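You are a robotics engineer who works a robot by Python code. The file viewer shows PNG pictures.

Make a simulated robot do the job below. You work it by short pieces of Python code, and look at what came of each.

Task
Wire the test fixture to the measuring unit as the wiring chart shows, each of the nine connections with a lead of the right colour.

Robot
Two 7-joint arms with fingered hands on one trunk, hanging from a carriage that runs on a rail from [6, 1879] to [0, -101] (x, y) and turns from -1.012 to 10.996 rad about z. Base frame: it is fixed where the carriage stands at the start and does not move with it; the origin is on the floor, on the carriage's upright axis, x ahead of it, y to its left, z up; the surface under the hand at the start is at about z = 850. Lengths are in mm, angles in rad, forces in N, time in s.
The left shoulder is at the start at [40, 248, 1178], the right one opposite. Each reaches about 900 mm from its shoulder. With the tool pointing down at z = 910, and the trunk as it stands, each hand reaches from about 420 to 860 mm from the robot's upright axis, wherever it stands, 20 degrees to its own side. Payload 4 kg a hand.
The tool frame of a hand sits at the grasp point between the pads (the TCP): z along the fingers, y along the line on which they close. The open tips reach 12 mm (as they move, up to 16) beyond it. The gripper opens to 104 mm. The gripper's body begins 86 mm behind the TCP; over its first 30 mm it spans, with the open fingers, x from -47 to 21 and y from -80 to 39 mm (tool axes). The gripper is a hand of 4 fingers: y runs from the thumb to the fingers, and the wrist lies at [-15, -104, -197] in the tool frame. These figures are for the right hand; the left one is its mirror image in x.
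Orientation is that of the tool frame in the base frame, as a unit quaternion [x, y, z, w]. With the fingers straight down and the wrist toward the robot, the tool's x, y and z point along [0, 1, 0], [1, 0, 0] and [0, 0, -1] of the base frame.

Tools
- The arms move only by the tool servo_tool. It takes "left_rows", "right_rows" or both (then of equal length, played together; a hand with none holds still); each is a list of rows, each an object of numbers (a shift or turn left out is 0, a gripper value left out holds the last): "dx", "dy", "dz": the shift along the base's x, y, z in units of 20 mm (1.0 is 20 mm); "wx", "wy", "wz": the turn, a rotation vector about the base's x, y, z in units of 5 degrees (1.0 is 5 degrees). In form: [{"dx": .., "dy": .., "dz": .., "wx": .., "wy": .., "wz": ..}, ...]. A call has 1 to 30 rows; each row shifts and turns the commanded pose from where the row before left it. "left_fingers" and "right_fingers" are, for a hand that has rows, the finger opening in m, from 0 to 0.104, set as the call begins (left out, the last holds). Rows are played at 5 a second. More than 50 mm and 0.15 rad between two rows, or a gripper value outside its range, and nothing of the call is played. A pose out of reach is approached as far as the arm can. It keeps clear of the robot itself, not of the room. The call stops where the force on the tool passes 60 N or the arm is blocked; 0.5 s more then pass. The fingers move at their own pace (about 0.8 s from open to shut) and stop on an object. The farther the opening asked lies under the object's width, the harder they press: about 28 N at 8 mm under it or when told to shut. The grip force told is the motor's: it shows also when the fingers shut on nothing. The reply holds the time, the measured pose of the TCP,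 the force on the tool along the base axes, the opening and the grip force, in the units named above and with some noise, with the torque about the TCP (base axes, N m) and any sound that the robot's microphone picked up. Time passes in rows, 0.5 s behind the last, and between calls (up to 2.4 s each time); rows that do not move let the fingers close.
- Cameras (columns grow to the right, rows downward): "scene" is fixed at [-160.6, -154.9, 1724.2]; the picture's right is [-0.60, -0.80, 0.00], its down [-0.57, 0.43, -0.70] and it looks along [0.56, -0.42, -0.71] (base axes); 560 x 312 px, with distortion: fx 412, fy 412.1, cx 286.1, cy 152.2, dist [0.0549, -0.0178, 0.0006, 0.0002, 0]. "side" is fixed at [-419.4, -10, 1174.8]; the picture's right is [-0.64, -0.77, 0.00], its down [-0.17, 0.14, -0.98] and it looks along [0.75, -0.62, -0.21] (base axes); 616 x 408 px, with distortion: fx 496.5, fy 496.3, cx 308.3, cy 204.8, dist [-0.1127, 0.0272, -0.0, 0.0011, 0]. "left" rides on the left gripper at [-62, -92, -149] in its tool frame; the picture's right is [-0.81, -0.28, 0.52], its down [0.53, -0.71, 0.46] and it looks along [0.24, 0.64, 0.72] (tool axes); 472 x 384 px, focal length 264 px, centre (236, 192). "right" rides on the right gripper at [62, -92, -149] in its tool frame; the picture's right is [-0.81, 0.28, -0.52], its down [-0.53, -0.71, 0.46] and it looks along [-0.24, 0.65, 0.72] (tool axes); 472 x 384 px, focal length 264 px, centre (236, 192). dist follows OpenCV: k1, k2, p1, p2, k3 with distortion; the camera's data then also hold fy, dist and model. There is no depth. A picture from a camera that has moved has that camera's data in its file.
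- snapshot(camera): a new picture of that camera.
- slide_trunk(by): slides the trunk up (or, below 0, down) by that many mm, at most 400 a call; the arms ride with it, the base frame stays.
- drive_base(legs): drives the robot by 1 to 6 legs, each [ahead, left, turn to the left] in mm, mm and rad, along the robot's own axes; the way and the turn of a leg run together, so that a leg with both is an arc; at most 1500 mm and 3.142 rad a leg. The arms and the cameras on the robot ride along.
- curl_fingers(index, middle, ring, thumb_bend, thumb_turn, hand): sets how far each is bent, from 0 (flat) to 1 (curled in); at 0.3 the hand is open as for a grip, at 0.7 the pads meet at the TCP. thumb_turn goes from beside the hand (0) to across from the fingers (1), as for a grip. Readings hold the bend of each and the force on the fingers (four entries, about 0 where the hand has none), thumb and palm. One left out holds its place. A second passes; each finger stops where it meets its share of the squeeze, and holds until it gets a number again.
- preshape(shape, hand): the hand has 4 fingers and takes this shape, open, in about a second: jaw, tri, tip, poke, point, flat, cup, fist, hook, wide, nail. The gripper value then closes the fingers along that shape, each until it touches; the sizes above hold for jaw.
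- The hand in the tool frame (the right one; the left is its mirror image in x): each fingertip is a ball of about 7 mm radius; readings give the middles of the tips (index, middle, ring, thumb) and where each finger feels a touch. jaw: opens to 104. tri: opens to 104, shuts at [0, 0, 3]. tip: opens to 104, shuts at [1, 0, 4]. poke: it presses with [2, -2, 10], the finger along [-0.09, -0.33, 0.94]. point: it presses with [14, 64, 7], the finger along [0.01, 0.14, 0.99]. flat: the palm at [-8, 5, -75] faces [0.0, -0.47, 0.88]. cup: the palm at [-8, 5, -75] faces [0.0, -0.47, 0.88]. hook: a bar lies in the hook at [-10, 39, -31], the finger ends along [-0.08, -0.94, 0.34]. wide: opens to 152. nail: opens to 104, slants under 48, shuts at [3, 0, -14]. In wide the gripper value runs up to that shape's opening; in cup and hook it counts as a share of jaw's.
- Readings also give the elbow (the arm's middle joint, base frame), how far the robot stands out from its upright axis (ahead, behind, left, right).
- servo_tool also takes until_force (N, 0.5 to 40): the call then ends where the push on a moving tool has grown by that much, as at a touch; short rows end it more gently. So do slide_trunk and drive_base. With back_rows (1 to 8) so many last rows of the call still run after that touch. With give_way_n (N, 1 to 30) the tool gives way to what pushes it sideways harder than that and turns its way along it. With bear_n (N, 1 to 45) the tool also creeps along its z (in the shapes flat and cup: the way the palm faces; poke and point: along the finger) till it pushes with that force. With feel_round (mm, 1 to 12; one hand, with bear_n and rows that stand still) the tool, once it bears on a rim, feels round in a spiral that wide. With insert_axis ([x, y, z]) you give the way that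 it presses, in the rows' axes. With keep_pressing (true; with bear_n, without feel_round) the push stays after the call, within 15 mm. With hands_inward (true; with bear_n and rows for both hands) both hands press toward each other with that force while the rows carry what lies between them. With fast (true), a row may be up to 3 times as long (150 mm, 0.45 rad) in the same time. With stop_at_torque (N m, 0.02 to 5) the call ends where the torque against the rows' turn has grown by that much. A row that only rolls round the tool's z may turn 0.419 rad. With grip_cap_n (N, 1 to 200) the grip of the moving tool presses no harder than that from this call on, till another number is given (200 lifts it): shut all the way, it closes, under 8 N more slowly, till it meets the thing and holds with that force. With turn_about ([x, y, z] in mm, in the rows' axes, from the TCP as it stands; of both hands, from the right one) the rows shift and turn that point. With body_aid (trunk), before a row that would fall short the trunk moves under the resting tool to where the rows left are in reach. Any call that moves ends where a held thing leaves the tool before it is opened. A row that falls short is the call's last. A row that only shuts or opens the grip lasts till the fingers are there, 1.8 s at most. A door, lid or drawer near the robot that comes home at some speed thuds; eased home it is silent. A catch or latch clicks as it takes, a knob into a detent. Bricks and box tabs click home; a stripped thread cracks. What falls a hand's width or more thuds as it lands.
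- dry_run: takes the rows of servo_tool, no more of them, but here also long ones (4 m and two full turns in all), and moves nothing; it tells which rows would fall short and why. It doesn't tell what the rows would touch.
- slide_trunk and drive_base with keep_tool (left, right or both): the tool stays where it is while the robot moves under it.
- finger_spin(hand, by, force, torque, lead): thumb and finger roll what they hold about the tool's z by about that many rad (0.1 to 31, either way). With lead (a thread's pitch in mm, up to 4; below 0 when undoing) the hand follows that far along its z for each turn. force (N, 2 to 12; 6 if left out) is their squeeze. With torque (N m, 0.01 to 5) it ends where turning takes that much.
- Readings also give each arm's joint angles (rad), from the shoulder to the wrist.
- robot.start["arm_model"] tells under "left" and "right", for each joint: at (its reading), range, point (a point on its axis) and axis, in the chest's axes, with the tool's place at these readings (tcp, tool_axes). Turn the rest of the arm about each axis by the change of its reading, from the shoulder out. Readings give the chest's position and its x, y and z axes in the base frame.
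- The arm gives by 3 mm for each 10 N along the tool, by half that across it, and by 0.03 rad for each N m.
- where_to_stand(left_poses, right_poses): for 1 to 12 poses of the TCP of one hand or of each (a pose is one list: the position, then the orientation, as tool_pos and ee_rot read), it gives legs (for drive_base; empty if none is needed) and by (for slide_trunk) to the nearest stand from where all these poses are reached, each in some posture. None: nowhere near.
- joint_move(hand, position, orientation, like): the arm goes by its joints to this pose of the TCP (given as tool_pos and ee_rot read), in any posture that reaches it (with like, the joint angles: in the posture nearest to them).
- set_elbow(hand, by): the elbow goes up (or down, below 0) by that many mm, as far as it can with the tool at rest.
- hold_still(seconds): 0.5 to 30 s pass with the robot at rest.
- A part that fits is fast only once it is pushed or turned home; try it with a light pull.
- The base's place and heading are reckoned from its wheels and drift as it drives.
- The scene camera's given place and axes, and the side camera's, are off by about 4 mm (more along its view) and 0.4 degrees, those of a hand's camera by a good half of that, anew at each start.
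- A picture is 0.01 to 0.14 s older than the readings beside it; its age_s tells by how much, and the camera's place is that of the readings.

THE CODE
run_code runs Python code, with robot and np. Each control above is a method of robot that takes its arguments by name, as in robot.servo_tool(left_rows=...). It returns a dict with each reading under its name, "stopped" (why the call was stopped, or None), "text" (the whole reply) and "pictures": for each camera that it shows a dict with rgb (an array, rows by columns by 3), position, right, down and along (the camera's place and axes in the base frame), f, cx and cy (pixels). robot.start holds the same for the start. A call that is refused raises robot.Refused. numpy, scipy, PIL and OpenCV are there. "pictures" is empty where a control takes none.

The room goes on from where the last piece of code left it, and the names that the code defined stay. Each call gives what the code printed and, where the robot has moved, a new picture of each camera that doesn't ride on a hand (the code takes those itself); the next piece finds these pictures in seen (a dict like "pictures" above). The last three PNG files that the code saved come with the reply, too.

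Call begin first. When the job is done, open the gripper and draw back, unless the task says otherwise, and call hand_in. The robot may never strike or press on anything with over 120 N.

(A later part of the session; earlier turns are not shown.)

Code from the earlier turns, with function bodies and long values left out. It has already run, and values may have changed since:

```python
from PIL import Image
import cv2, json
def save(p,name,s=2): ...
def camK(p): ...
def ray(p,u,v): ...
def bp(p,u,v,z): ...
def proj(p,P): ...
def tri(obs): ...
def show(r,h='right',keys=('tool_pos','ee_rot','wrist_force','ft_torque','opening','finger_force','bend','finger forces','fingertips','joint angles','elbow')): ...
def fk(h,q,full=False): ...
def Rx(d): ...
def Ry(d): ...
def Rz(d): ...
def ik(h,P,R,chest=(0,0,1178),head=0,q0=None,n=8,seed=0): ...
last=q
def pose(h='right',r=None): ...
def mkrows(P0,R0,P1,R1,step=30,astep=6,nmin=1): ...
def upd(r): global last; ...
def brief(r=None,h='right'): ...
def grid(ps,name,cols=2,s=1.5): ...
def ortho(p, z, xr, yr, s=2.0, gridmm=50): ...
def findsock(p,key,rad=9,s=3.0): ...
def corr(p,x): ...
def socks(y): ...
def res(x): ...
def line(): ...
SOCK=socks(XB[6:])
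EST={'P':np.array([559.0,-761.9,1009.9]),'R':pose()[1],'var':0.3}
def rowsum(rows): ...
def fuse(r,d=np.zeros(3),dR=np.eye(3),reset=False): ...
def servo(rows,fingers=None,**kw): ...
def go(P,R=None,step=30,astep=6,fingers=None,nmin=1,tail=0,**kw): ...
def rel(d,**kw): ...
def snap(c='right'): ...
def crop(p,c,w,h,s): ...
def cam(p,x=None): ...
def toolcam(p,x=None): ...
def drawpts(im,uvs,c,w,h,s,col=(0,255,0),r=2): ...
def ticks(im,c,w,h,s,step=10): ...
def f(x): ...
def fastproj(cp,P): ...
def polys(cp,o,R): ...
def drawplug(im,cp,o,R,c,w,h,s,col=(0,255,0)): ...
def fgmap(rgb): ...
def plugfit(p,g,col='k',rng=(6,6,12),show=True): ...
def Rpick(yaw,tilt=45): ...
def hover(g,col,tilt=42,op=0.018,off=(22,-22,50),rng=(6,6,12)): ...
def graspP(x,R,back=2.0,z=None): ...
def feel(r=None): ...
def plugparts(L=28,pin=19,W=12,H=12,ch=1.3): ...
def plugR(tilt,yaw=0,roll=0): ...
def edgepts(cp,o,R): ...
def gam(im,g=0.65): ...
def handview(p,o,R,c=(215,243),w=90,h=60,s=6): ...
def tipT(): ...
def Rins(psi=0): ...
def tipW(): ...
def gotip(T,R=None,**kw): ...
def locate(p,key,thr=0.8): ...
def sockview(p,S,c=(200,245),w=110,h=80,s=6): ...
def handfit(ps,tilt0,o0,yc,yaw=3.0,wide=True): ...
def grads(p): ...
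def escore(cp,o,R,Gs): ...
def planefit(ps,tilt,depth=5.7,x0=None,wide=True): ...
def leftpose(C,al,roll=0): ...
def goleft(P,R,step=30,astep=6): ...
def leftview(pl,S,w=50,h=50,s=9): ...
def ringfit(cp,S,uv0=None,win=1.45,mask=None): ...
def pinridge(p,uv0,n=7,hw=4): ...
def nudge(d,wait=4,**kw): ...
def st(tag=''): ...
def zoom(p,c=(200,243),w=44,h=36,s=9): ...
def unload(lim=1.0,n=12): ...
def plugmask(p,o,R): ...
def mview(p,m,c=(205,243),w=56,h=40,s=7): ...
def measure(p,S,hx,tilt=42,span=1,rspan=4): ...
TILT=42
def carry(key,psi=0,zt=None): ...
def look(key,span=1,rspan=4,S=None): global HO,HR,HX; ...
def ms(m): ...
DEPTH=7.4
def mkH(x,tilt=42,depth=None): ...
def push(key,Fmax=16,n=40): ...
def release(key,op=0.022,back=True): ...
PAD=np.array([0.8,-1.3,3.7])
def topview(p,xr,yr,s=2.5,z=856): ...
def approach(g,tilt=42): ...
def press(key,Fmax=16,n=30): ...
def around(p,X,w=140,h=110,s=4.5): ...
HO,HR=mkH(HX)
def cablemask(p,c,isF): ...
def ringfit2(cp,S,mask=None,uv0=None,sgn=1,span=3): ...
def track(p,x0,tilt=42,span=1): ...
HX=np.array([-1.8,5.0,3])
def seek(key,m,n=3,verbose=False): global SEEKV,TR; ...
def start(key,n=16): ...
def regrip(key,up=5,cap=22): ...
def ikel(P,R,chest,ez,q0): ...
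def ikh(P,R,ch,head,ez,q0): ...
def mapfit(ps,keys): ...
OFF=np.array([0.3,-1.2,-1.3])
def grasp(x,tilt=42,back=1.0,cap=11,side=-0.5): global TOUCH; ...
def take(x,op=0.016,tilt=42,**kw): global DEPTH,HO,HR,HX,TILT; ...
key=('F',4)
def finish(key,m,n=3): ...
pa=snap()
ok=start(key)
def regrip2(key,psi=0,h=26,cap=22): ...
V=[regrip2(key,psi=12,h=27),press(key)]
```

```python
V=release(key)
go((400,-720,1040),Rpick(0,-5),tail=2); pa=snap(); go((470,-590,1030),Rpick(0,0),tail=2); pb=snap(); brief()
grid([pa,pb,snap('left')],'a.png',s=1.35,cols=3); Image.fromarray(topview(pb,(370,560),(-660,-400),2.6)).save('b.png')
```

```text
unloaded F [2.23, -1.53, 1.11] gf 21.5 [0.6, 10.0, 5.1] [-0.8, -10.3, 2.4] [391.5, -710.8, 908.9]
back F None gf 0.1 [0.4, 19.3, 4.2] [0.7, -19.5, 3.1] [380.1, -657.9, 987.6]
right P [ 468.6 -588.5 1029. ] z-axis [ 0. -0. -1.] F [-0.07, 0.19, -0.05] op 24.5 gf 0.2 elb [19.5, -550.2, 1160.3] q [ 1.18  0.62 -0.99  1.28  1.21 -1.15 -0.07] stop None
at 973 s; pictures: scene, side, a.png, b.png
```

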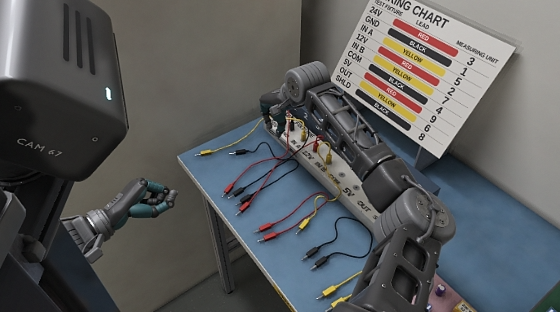

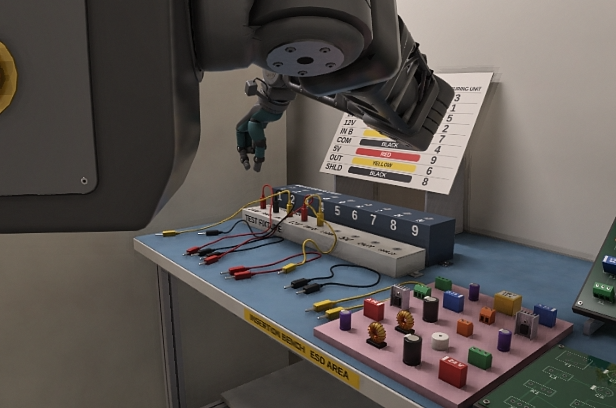

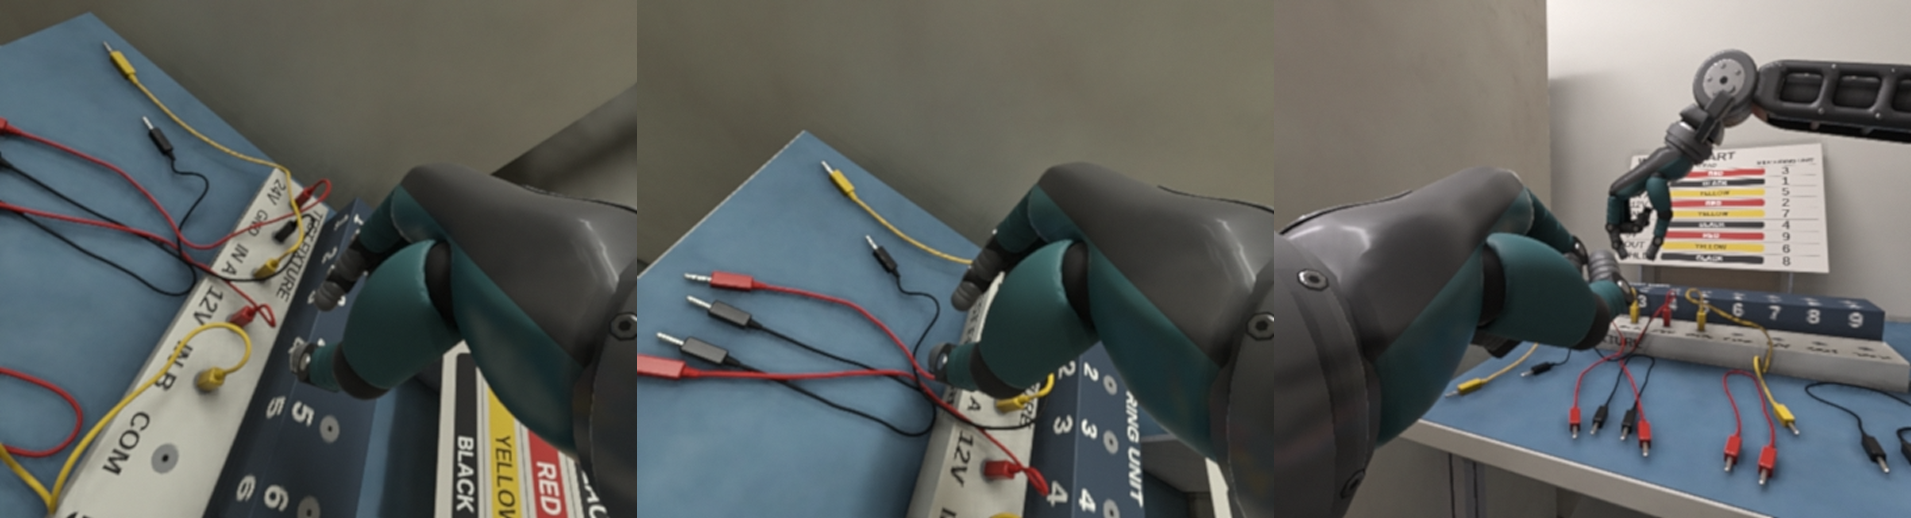

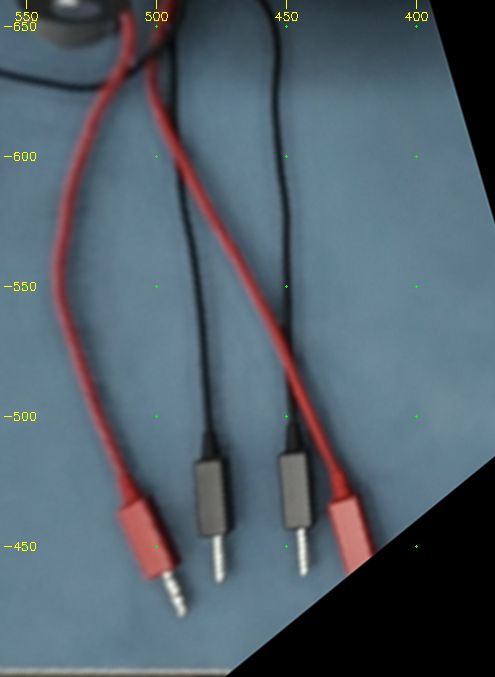

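```python
approach((425,-455,17)); x,p,im=hover((425,-455,17),'r',op=0.014); brief()
V=[im]+take(x,op=0.014,side=-1.0)
grid(V,'a.png',s=0.8,cols=3)
P0,R0=EST['P'],EST['R']; T1=np.array([565,-480,900.]); R1=Rpick(-8,42)
print(robot.dry_run(right_rows=mkrows(P0,R0,(490,-490,935),R1)+mkrows(np.array([490,-490,935.]),R1,T1,R1)+mkrows(T1,R1,T1-[0,0,40],R1))['text'][:400])
```

```text
right P [ 453.  -468.3  904.1] z-axis [-0.19  0.64 -0.74] F [0.05, -0.24, -0.1] op 11.1 gf 0.1 elb [79.3, -484.8, 1100.7] q [ 1.    0.32 -0.83  0.69  1.78 -1.37 -0.58] stop None
plug [ 423.65 -458.37   15.79] 1031
right P [ 453.  -468.3  904.1] z-axis [-0.19  0.64 -0.74] F [0.05, -0.24, -0.1] op 11.1 gf 0.1 elb [79.3, -484.8, 1100.7] q [ 1.    0.32 -0.83  0.69  1.78 -1.37 -0.58] stop None
touch [ 424.3 -461.7  865.9] [-0.6, 1.2, 1.6] [[-4.8, 15.8, 2.7], None, None, None]
grip 4.3 11.1 [0.14, 0.21, 1.06]
STOPPED stopped in row 5 (right hand): the held thing left the tool; the commanded pose is now the measured one
  ff [0.1, 0.0, 0.0, 0.0, 0.1, 0.0] tips [2.1, 4.2, 4.8] [-0.4, -4.7, 3.7] touch None tq [0.02, 0.01, 0.01] bend [0.7, 0.93, 0.95, 0.7, 1.0] {}
  planefit [-3.83 -3.36 21.74] score 0.471 tip [ 14.95 -16.42  25.57]
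DEPTH 9.0
right hand would fall short: row 9, 10 (row 9: the arm is stretched; short by 20.0 mm and 0.0 rad; the last pose is in reach with the trunk moved by -50.0 mm; with body_aid the robot looks for a place from which the rows are in reach)
right fingertips at the last pose, as now bent (base frame): [[570.0, -476.0, 859.0], [556.0, -521.0, 894.0], [551.0, -538.0, 889.0], [562.0, -478.0, 857.0]]
at 986 s; pictures: scene, side, a.png
```

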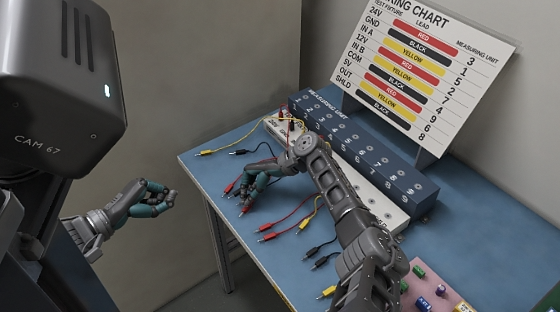

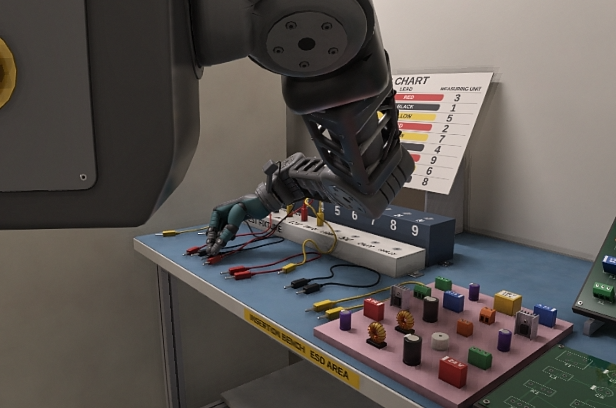

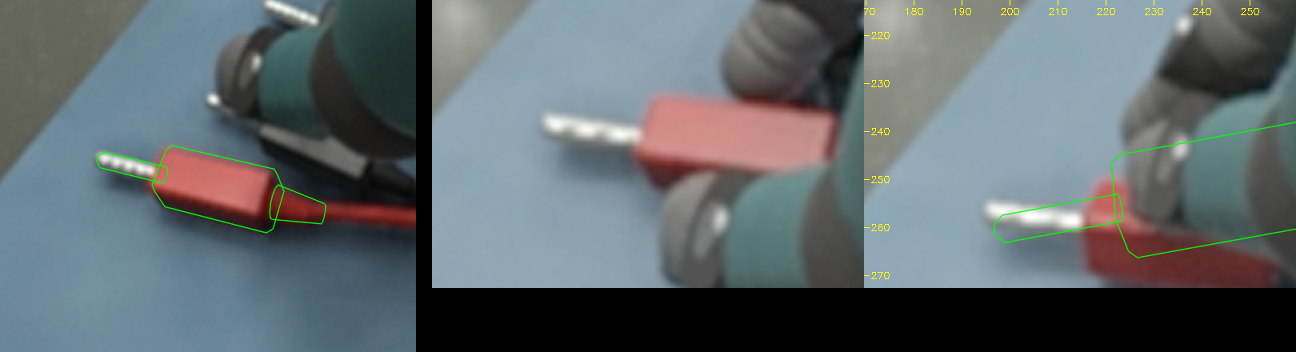

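```python
rel((0,0,15)); x,p,im=hover((423,-458,16),'r',tilt=15,op=0.014,off=(26,-12,55)); brief()
pa,pb=grasp(x,tilt=15,back=-7,cap=11,side=-1.5); feel()
grid([im,crop(pa,(220,240),130,110,4),crop(pb,(220,240),130,110,4)],'a.png',s=0.8,cols=3)
```

```text
right P [ 451.4 -463.1  912.2] z-axis [-0.07  0.25 -0.97] F [0.2, 0.1, 0.36] op 12.2 gf 0.2 elb [19.6, -519.4, 1087.0] q [ 0.92  0.53 -0.93  1.29  1.41 -1.11 -0.31] stop None
plug [ 415.7  -460.59   19.41] 1136
right P [ 451.4 -463.1  912.2] z-axis [-0.07  0.25 -0.97] F [0.2, 0.1, 0.36] op 12.2 gf 0.2 elb [19.6, -519.4, 1087.0] q [ 0.92  0.53 -0.93  1.29  1.41 -1.11 -0.31] stop None
touch [ 412.8 -455.7  863.1] [0.0, 0.0, 0.7] [None, None, None, [-6.1, -16.9, 12.4]]
grip 5.5 10.9 [-0.18, -0.11, 0.07]
  ff [10.8, 0.0, 0.0, 0.1, 10.9, 0.0] tips [0.8, 9.9, 5.2] [0.4, -12.5, 3.3] touch [[0.7, 5.0, 3.9], None, None, [-0.8, -7.0, 2.6]] tq [-0.02, 0.01, -0.01] bend [0.66, 1.0, 1.0, 0.67, 1.0] {}
at 996 s; pictures: scene, side, a.png
```

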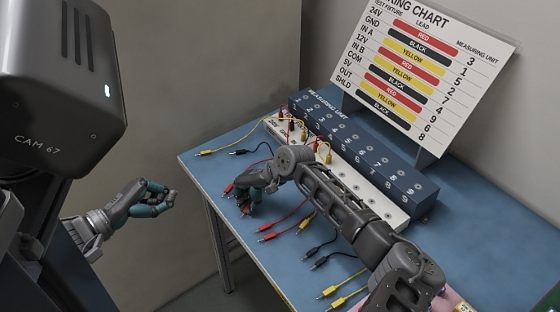

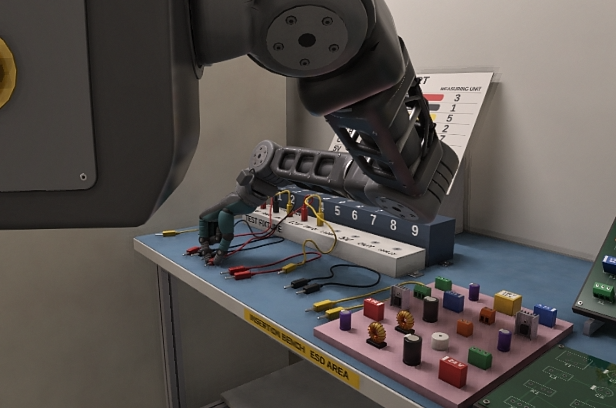

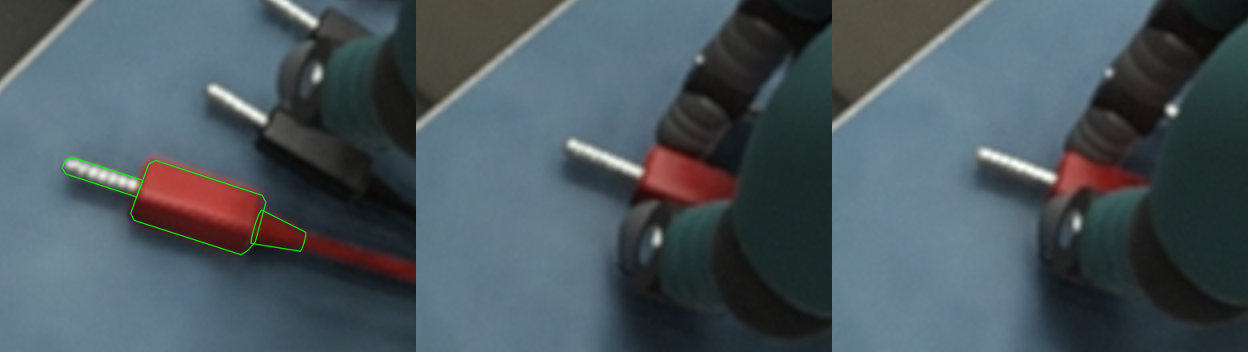

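```python
rel((0,0,40),step=8); feel()
go((490,-465,915),Rpick(0,15),step=12,astep=3); go((562,-462,895),Rpick(-12,15),step=12,astep=3,tail=1); brief(); feel()
r=go((562,-462,859),step=1.2,until_force=2.5); print(EST['P'])
servo([{}]*5,fingers=0.02); rel((0,0,35),step=7)
go((500,-560,1000),Rpick(0,0),tail=2); pb=snap()
Image.fromarray(topview(pb,(390,640),(-640,-400),2.4)).save('a.png')
```

```text
ff [10.9, 0.0, 0.0, 0.0, 10.8, 0.0] tips [0.8, 9.9, 5.2] [0.4, -12.5, 3.3] touch [[1.4, 5.0, 3.9], None, None, [-0.6, -7.1, 2.2]] tq [0.02, -0.02, -0.01] bend [0.66, 1.0, 1.0, 0.67, 1.0] {}
right P [ 560.9 -462.9  895.3] z-axis [ 0.05  0.25 -0.97] F [-0.4, 1.0, -0.8] op 4.9 gf 11.4 elb [96.0, -471.1, 1096.1] q [ 1.01  0.26 -0.98  0.99  1.02 -0.91  0.22] stop None
  ff [10.9, 0.1, 0.0, 0.0, 11.0, 0.0] tips [0.8, 9.9, 5.2] [2.2, -11.7, 3.3] touch [[0.7, 5.4, 5.2], None, None, [2.5, -6.1, 2.6]] tq [-0.01, 0.01, -0.02] bend [0.66, 1.0, 1.0, 0.67, 1.0] {}
STOPPED stopped in row 29 (right hand): the force on the tool changed by as much as was asked; the commanded pose now lies on the row's line, as far along as the tool got
[ 562.  -462.5  862. ]
at 1013 s; pictures: scene, side, a.png
```

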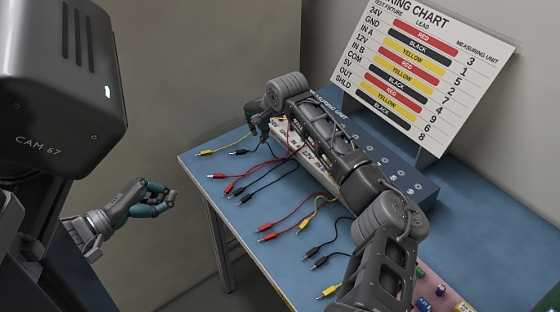

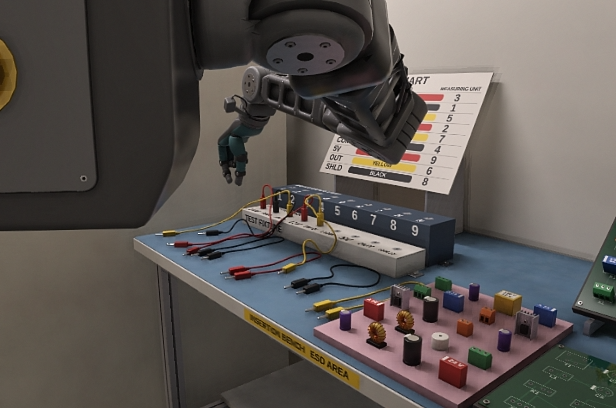

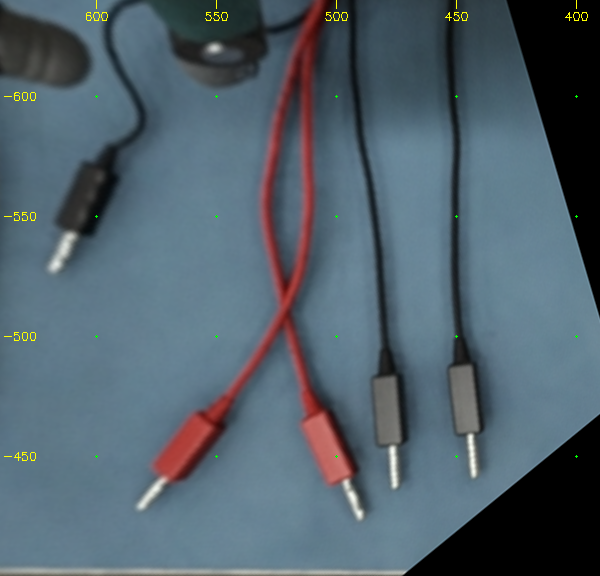

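```python
approach((447,-474,4)); x,p,im=hover((447,-474,4),'k',op=0.016)
V=take(x,side=-0.3)
key=('F',5)
if abs(HX[2])<10: m=carry(key,zt=990); print(ms(m)); V.append(mview(m['p'],m,c=(200,243),w=90,h=60,s=6))
grid(V,'a.png',s=0.9,cols=3); grid([m['p'],snap('left')],'b.png',s=1.3)
```

```text
right P [ 469.7 -493.4  906.3] z-axis [-0.04  0.67 -0.74] F [-0.04, -0.2, -0.07] op 16.5 gf 0.1 elb [59.6, -489.2, 1082.8] q [ 0.93  0.36 -0.73  0.8   1.69 -1.23 -0.41] stop None
plug [ 445.89 -477.07    6.67] 579
touch [ 446.5 -480.9  861.9] [0.5, 0.3, 0.6] [None, None, None, [-5.1, -17.8, 12.2]]
grip 7.7 11.1 [-0.08, 0.0, 0.05]
  ff [10.6, 0.0, 0.1, 0.0, 10.5, 0.0] tips [0.7, 10.4, 4.0] [-0.2, -11.3, 2.6] touch [[1.2, 5.3, 4.1], None, None, [-0.1, -5.8, 2.7]] tq [0.02, -0.05, -0.01] bend [0.67, 1.0, 1.0, 0.67, 1.0] {}
  planefit [-2.11  2.71  0.71] score 0.647 tip [23.4  -2.53 28.88]
DEPTH 5.8
right P [ 336.9 -709.8  938.7] z-axis [ 0.01 -0.75 -0.67] F [0.0, -0.23, 0.02] op 7.7 gf 10.8 elb [-117.2, -564.4, 1121.4] q [ 0.8   0.99 -1.04  1.73  0.22 -0.91  0.15] stop None
  ff [10.5, 0.0, 0.0, 0.0, 10.5, 0.0] tips [0.7, 10.4, 4.0] [-0.2, -11.3, 2.6] touch [[0.9, 6.3, 3.8], None, None, [0.2, -6.7, 2.8]] tq [-0.02, -0.01, 0.0] bend [0.67, 1.0, 1.0, 0.67, 1.0] {}
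perp 0.17 along 1.2 h 13.8 cal 30.4 q 0.66 e 0.13 F [0.0, -0.2, 0.0] hx [-2.2, 2.3, 1.3]
at 1035 s; pictures: scene, side, a.png, b.png
```

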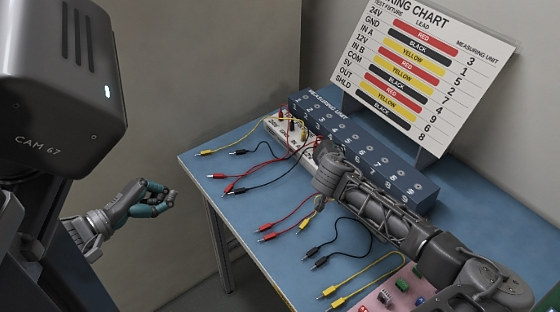

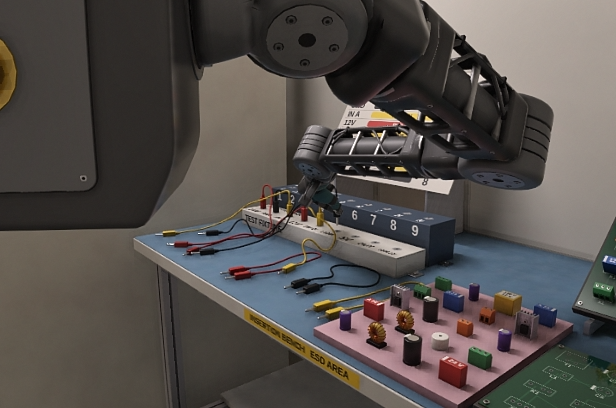

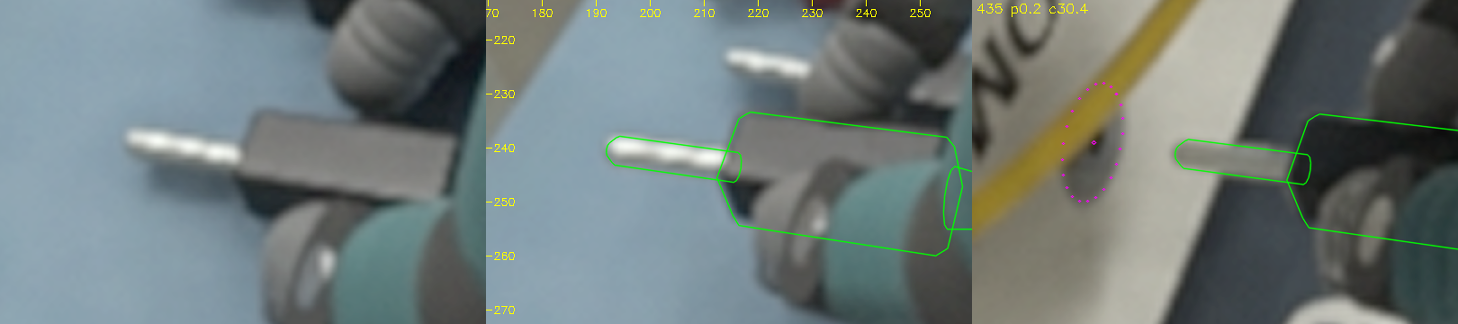

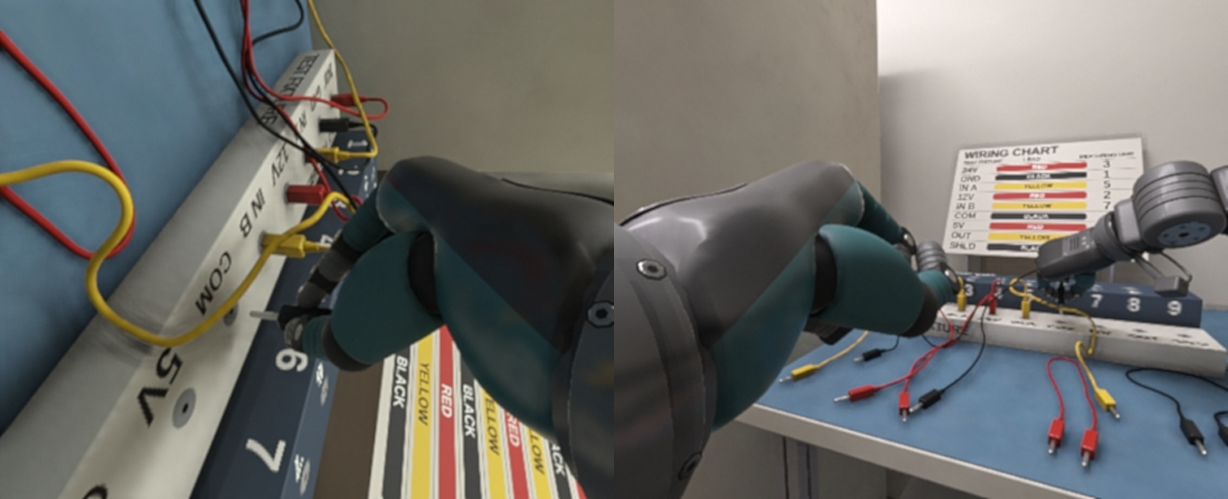

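```python
def trypsi(key,psis,h=5):
    S=SOCK[key]+OFF; V=[]
    for psi in psis:
        gotip(S+[0,0,h],Rins(psi),astep=3,tail=3); p=snap(); V.append(zoom(p,c=(200,243),w=80,h=70,s=5)); print(psi,last['right_mean force'],last['right_finger forces'])
    grid(V,'a.png',s=1,cols=4)
trypsi(key,[0,15,28])
```

```text
0 [-0.02, 0.16, -0.22] [10.5, 0.0, 0.0, 0.0, 10.5, 0.0]
15 [0.17, 0.26, 0.01] [10.4, 0.1, 0.0, 0.0, 10.5, 0.0]
28 [0.05, 0.08, -0.16] [11.2, 0.0, 0.0, 0.0, 11.1, 0.0]
at 1040 s; pictures: scene, side, a.png
```

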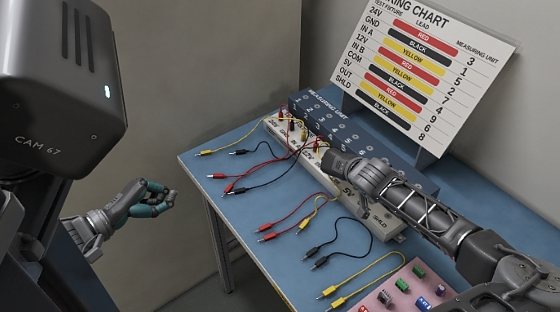

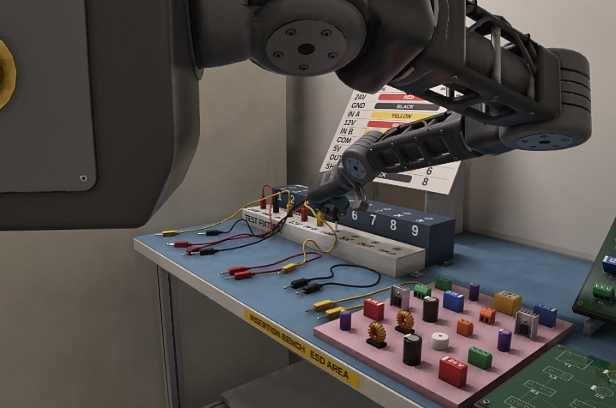

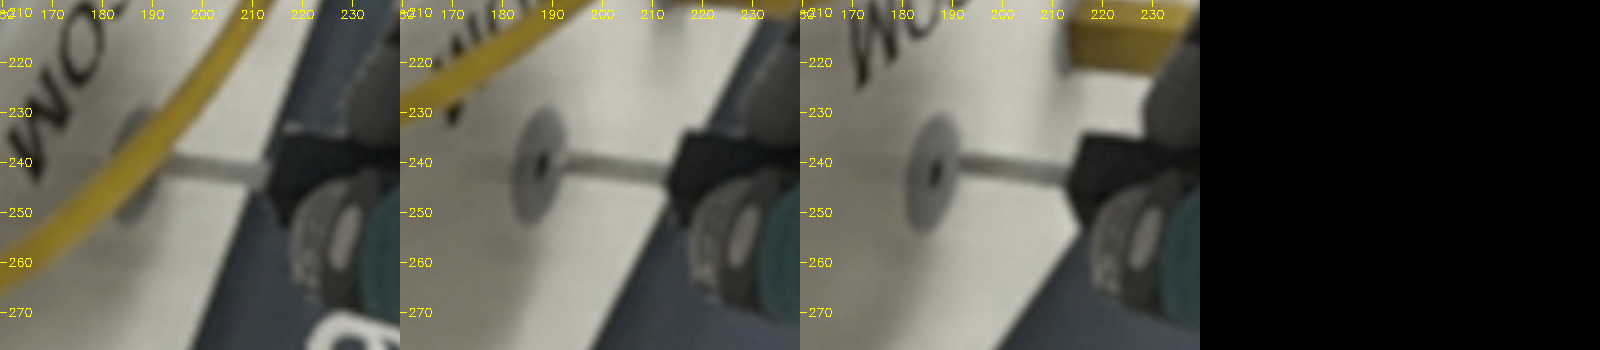

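```python
def finish(key,m,n=3,psi=0):
    V=[]
    ok=seek(key,m,n=n); V+=SEEKV[-2:]
    if ok:
        ok=start(key)
        if ok:
            up=float(np.clip(SOCK[key][2]+27-last['right_tool_pos'][2],2,9))
            V+=[regrip(key,up=up),press(key)]
        else: V.append(zoom(snap(),c=(215,243),w=60,h=50,s=7))
    grid(V,'a.png',s=0.8,cols=4); print('ok',ok); return ok
gotip(SOCK[key]+OFF+[0,0,10],Rins(19),astep=3,tail=4); m=look(key,span=1.5); print(ms(m))
ok=finish(key,m)
```

```text
perp 0.76 along 1.1 h 10.9 cal 24.3 q 0.70 e 0.17 F [0.3, 0.2, 0.1] hx [-2.6, 2.5, 0.1]
IN after 1 pecks []
0.9/14/0.1 -0.3/11/-0.2 0.3/8/-0.3 -0.1/8/-0.0 0.1/6/0.0 0.1/4/0.1 0.8/2/-0.2 0.8/1/-0.4 -0.0/1/-0.0 0.4/-1/0.2 0.3/-1/0.4 0.3/-0/-0.3 0.1/-3/-0.1 0.3/-3/0.1 0.3/-5/0.9
start 0:1.5 1:2.3 2:3.3 2:3.7 6:2.6 6:2.9 6:2.7 8:3.3 9:3.5 9:4.2
unloaded F [-0.18, 0.31, 0.74] gf 11.2 [0.7, 10.0, 4.3] [-0.1, -10.8, 3.4] [334.7, -709.0, 913.7]
regrip F [0.23, 0.04, 0.13] gf 22.1 [0.9, 8.7, 3.9] [-0.1, -11.4, 1.7] [335.8, -713.4, 921.0]
press 0:1.4 1:3.4 1:4.3 4:5.9 4:6.6 4:8.3 4:8.7 5:9.7 8:8.4 9:8.4 9:8.2 9:10.3 10:11.9 10:14.0 10:15.4 10:15.5 11:17.5
end F [-1.79, 1.42, 17.46] gf 22.4 [0.6, 9.9, 3.7] [-2.2, -9.6, 2.4] [335.8, -714.8, 909.7]
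ok True
at 1090 s; pictures: scene, side, a.png
```

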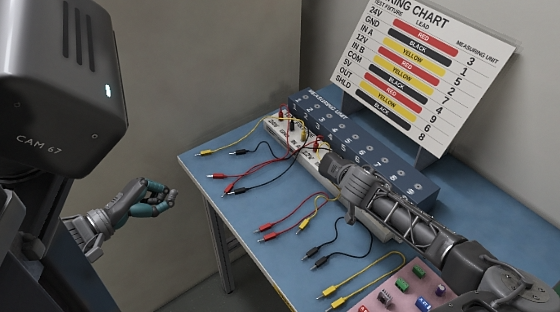

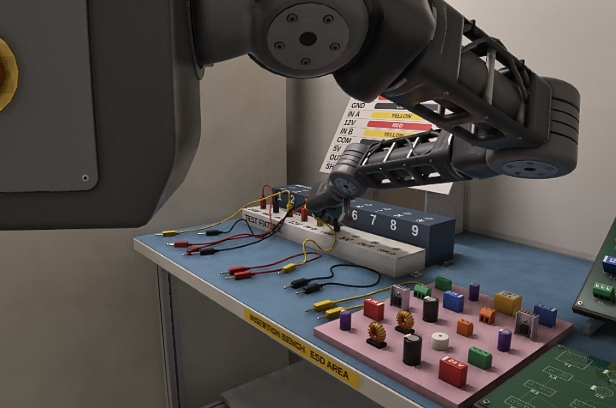

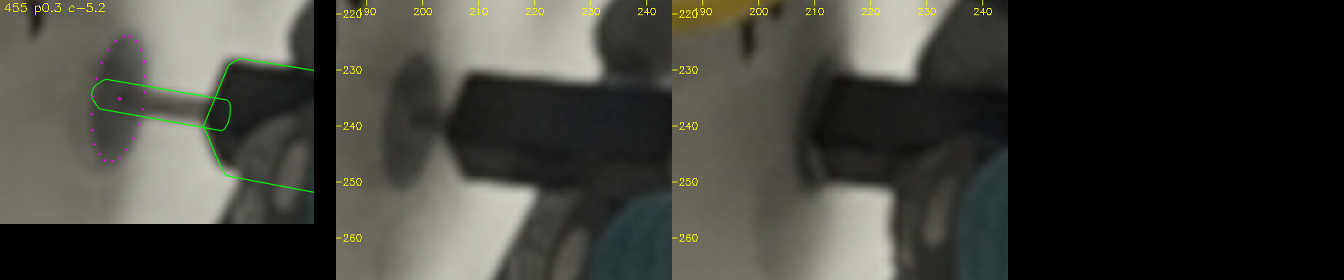

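```python
V=release(key)
go((320,-660,1030),Rpick(0,0),tail=2); pb=snap(); brief()
grid([topview(pb,(200,420),(-720,-400),2),cv2.resize(pb['rgb'],None,fx=1.5,fy=1.5),around(snap('left'),np.array([300,-620,880.]),150,150,4)],'a.png',s=0.9,cols=3)
```

```text
unloaded F [2.9, -1.94, 1.08] gf 22.4 [0.6, 9.9, 3.7] [-1.0, -9.4, 1.6] [335.5, -712.1, 911.0]
back F None gf 0.0 [-0.2, 18.8, 4.4] [-0.2, -17.8, 3.8] [314.4, -662.2, 987.2]
right P [ 320.3 -660.  1030.1] z-axis [ 0.01  0.   -1.  ] F [-0.02, -0.44, 0.36] op 22.9 gf 0.0 elb [-123.6, -581.7, 1178.8] q [ 1.06  1.08 -0.96  1.58  1.46 -1.08 -0.2 ] stop None
at 1105 s; pictures: scene, side, a.png
```

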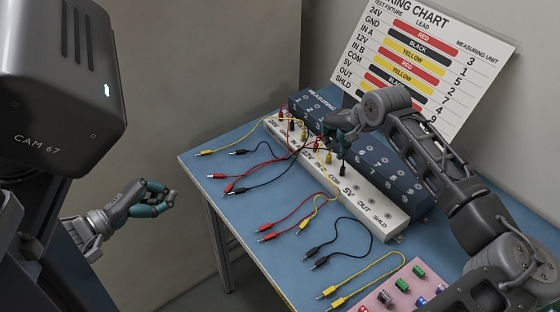

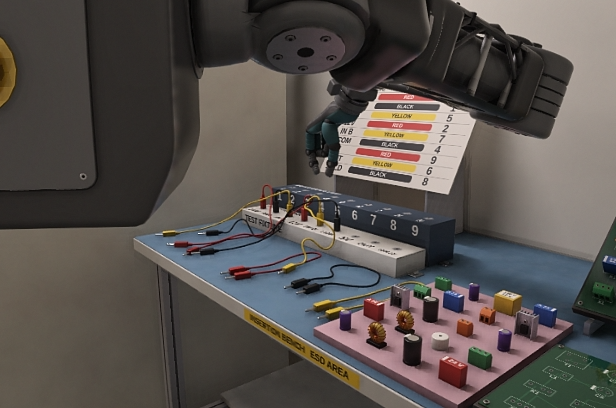

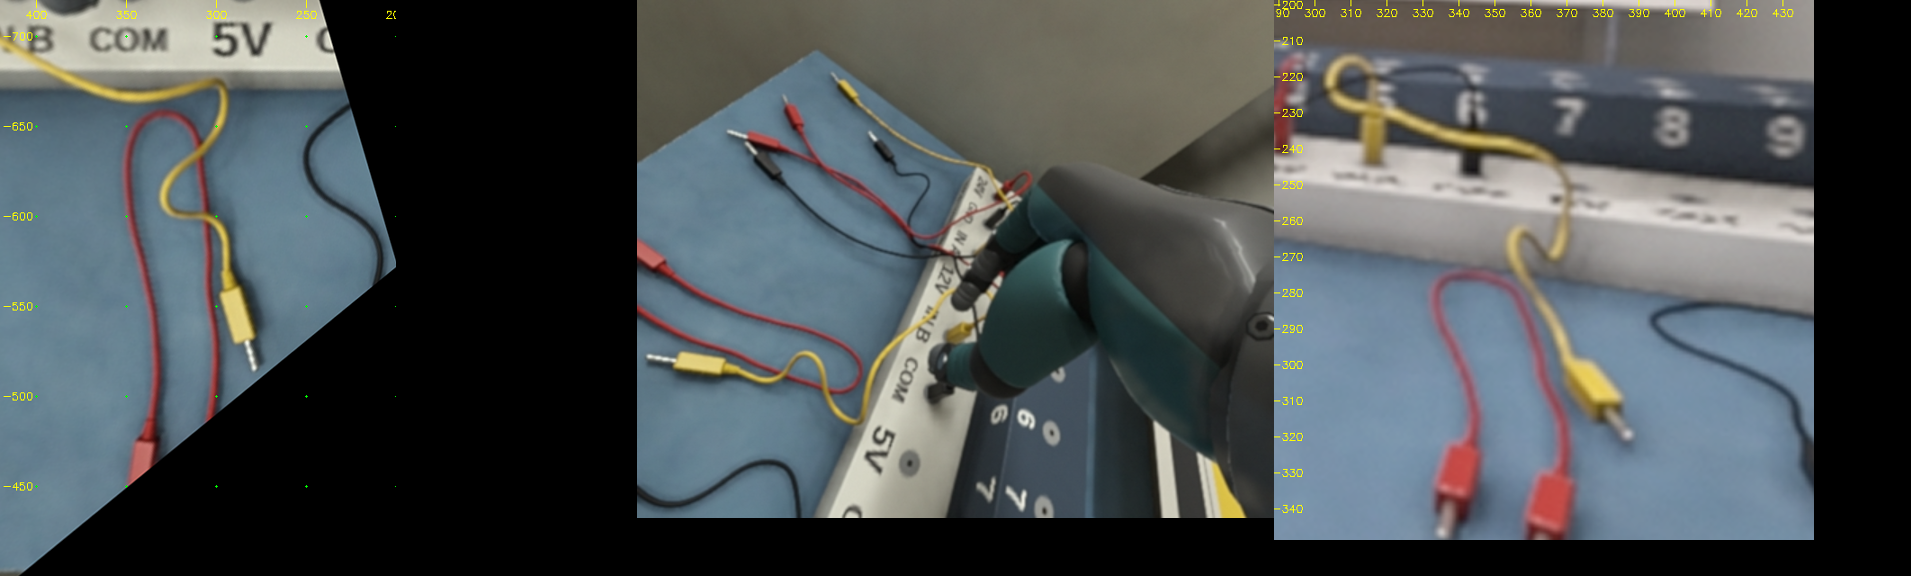

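```python
def fetch(g,col,key,psi=18,zt=None,op=0.016,tilt=42,rng=(6,6,12),side=-0.3):
    approach(g,tilt); x,p,im=hover(g,col,tilt=tilt,op=op,rng=rng)
    V=[im]+take(x,op=op,tilt=tilt,side=side); m=None
    held=last['right_finger forces'][0]>2.5
    if held and abs(HX[2])<10 and DEPTH<7.6:
        m=carry(key,psi=psi,zt=zt); print(ms(m)); V.append(mview(m['p'],m,c=(200,243),w=80,h=60,s=6))
        grid([m['p'],snap('left')],'b.png',s=1.2)
    grid(V,'a.png',s=0.75,cols=4); return m
key=('F',6); m=fetch((312,-454,-12),'r',key,zt=985)
```

```text
right P [ 329.  -478.3  904.2] z-axis [ 0.14  0.65 -0.74] F [0.18, 0.1, -0.38] op 17.0 gf 0.1 elb [-147.6, -560.6, 1113.6] q [ 0.66  1.04 -0.98  1.69  1.85 -0.68  0.04] stop None
plug [ 311.84 -458.91  -12.44] 1011
touch [ 310.7 -462.8  863.4] [-0.5, 0.3, 0.0] None
grip 12.4 4.2 [-0.17, 0.09, 0.02]
  ff [3.8, 0.0, 0.1, 0.1, 3.9, 0.1] tips [1.1, 10.9, 2.8] [-0.3, -11.8, 1.7] touch [[1.3, 5.7, 3.5], None, None, [0.8, -6.3, 3.7]] tq [0.03, 0.0, -0.02] bend [0.67, 0.99, 1.0, 0.66, 1.0] {}
  planefit [0.11 3.88 1.29] score 0.69 tip [23.19 -0.66 30.84]
DEPTH 7.399999999999977
right P [ 275.7 -708.3  938.8] z-axis [ 0.24 -0.7  -0.67] F [-0.18, 0.08, -0.18] op 11.6 gf 5.2 elb [-203.9, -567.0, 1183.9] q [ 0.77  1.31 -1.13  1.86  0.43 -0.47 -0.04] stop None
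  ff [4.0, 0.0, 0.0, 0.1, 4.0, 0.0] tips [1.1, 10.9, 2.8] [1.3, -12.1, 2.8] touch [[1.1, 6.5, 3.3], None, None, [0.9, -6.2, 3.0]] tq [-0.03, 0.0, -0.02] bend [0.67, 0.99, 1.0, 0.66, 1.0] {}
perp 2.28 along 0.3 h 12.0 cal 25.5 q 0.62 e 0.17 F [-0.2, 0.1, -0.2] hx [-0.5, 5.0, -2.3]
at 1126 s; pictures: scene, side, b.png, a.png
```

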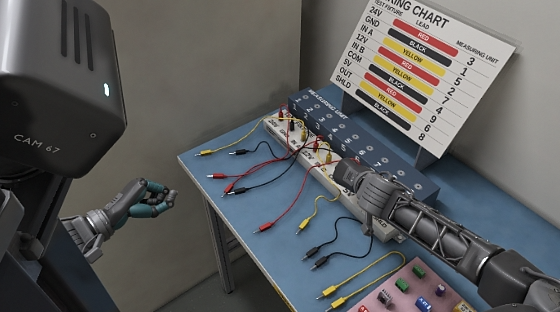

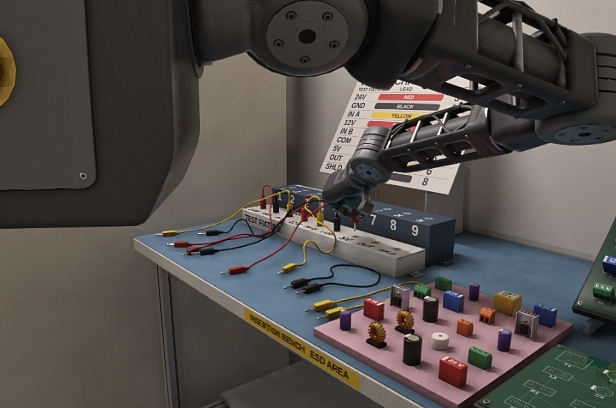

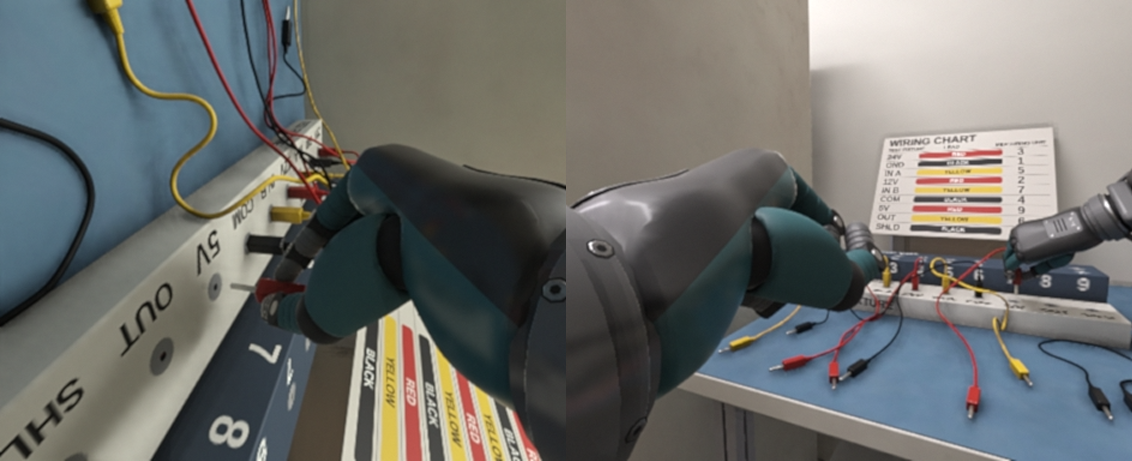

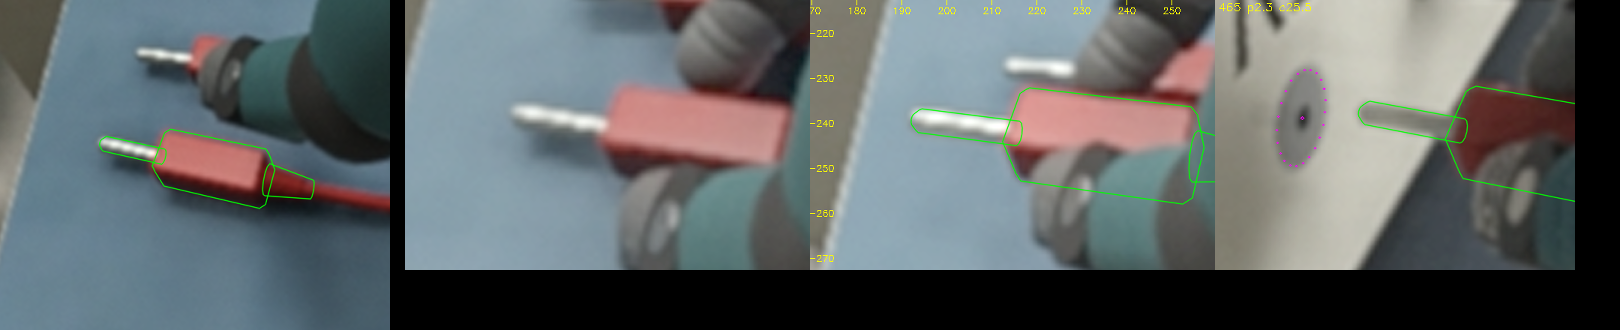

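```python
def setdepth(d):
    global DEPTH,HX,HO,HR
    HX=HX+np.array([0.95*(d-DEPTH),0.5*(d-DEPTH),0]); DEPTH=d; HO,HR=mkH(HX,TILT)
setdepth(6.3); m=look(key,span=1.5); print(ms(m))
ok=finish(key,m)
```

```text
perp 2.27 along -0.9 h 12.5 cal 25.3 q 0.62 e 0.17 F [-0.2, 0.1, -0.2] hx [-1.2, 4.5, -2.4]
  blocked (-0.8, 1.9) [ 276.88 -709.28  923.64]
  blocked (0.2, 2.5) [ 277.15 -709.75  923.6 ]
  blocked (-0.2, 1.4) [ 276.01 -708.84  922.15]
-0.3/12/-0.2 -0.3/9/0.1 -2.6/11/-0.3 0.1/7/-0.3 0.2/6/-0.1 0.4/5/0.0 1.2/6/-0.1 -0.5/3/-0.1 -0.5/3/-0.1 -0.6/2/0.6 -0.6/2/1.9 -0.5/2/2.2 -0.8/2/3.0 0.2/12/-0.3 0.3/12/-0.2 0.3/8/-0.3 0.4/9/-0.3 0.2/6/0.0 0.2/6/-0.4 -0.6/5/-0.0 0.4/4/-0.3 0.2/3/0.4 0.1/3/1.5 0.2/2/2.4 1.1/13/-0.1 -0.0/11/-0.5 -0.5/9/0.2 -0.4/7/-0.3 -0.4/7/-0.2 0.6/6/0.2 -0.4/5/-0.2 -0.3/5/-0.4 -0.1/4/-0.1 -0.1/2/0.3 -0.1/2/0.5 -0.3/2/1.8 -0.2/1/2.2 -0.2/1/2.5
ok False
at 1172 s; pictures: scene, side, a.png
```

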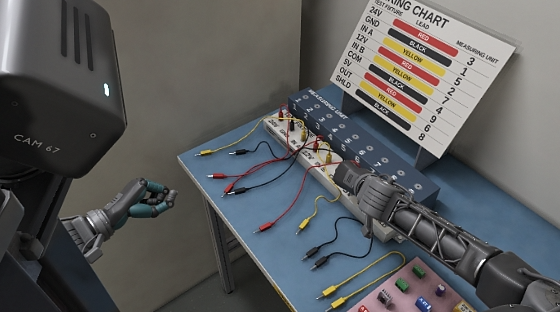

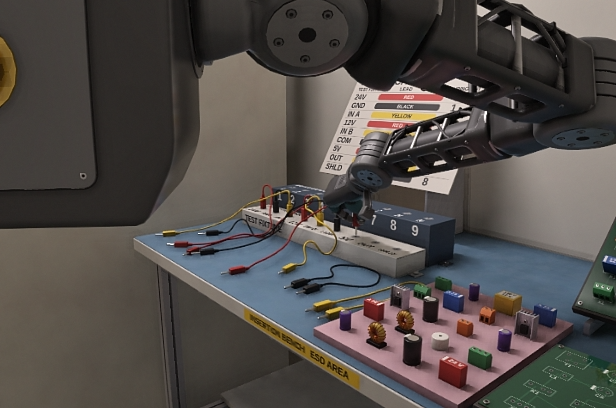

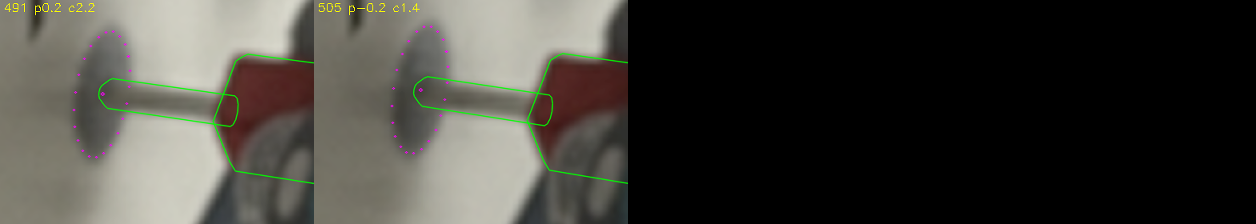

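```python
import inspect
key=('F',6)
nudge((0,0,0),wait=4)
m=look(key,span=2); print(ms(m)); feel()
grid([mview(m['p'],m),zoom(m['p'],c=(205,243),w=56,h=40,s=7)],'a.png',s=1,cols=2)
grid([m['p'],snap('left')],'b.png',s=1.5)
```

```text
perp -0.71 along 0.5 h 4.9 cal 11.1 q 0.69 e 0.17 F [0.1, 0.0, -0.0] hx [-1.5, 2.0, -0.5]
  ff [3.9, 0.1, 0.0, 0.1, 4.0, 0.0] tips [1.2, 11.0, 3.8] [1.1, -12.9, 2.8] touch [[0.9, 5.6, 2.8], None, None, [1.3, -6.5, 3.4]] tq [0.0, 0.01, 0.0] bend [0.67, 1.0, 1.0, 0.66, 1.0] {}
at 1173 s; pictures: scene, side, a.png, b.png
```

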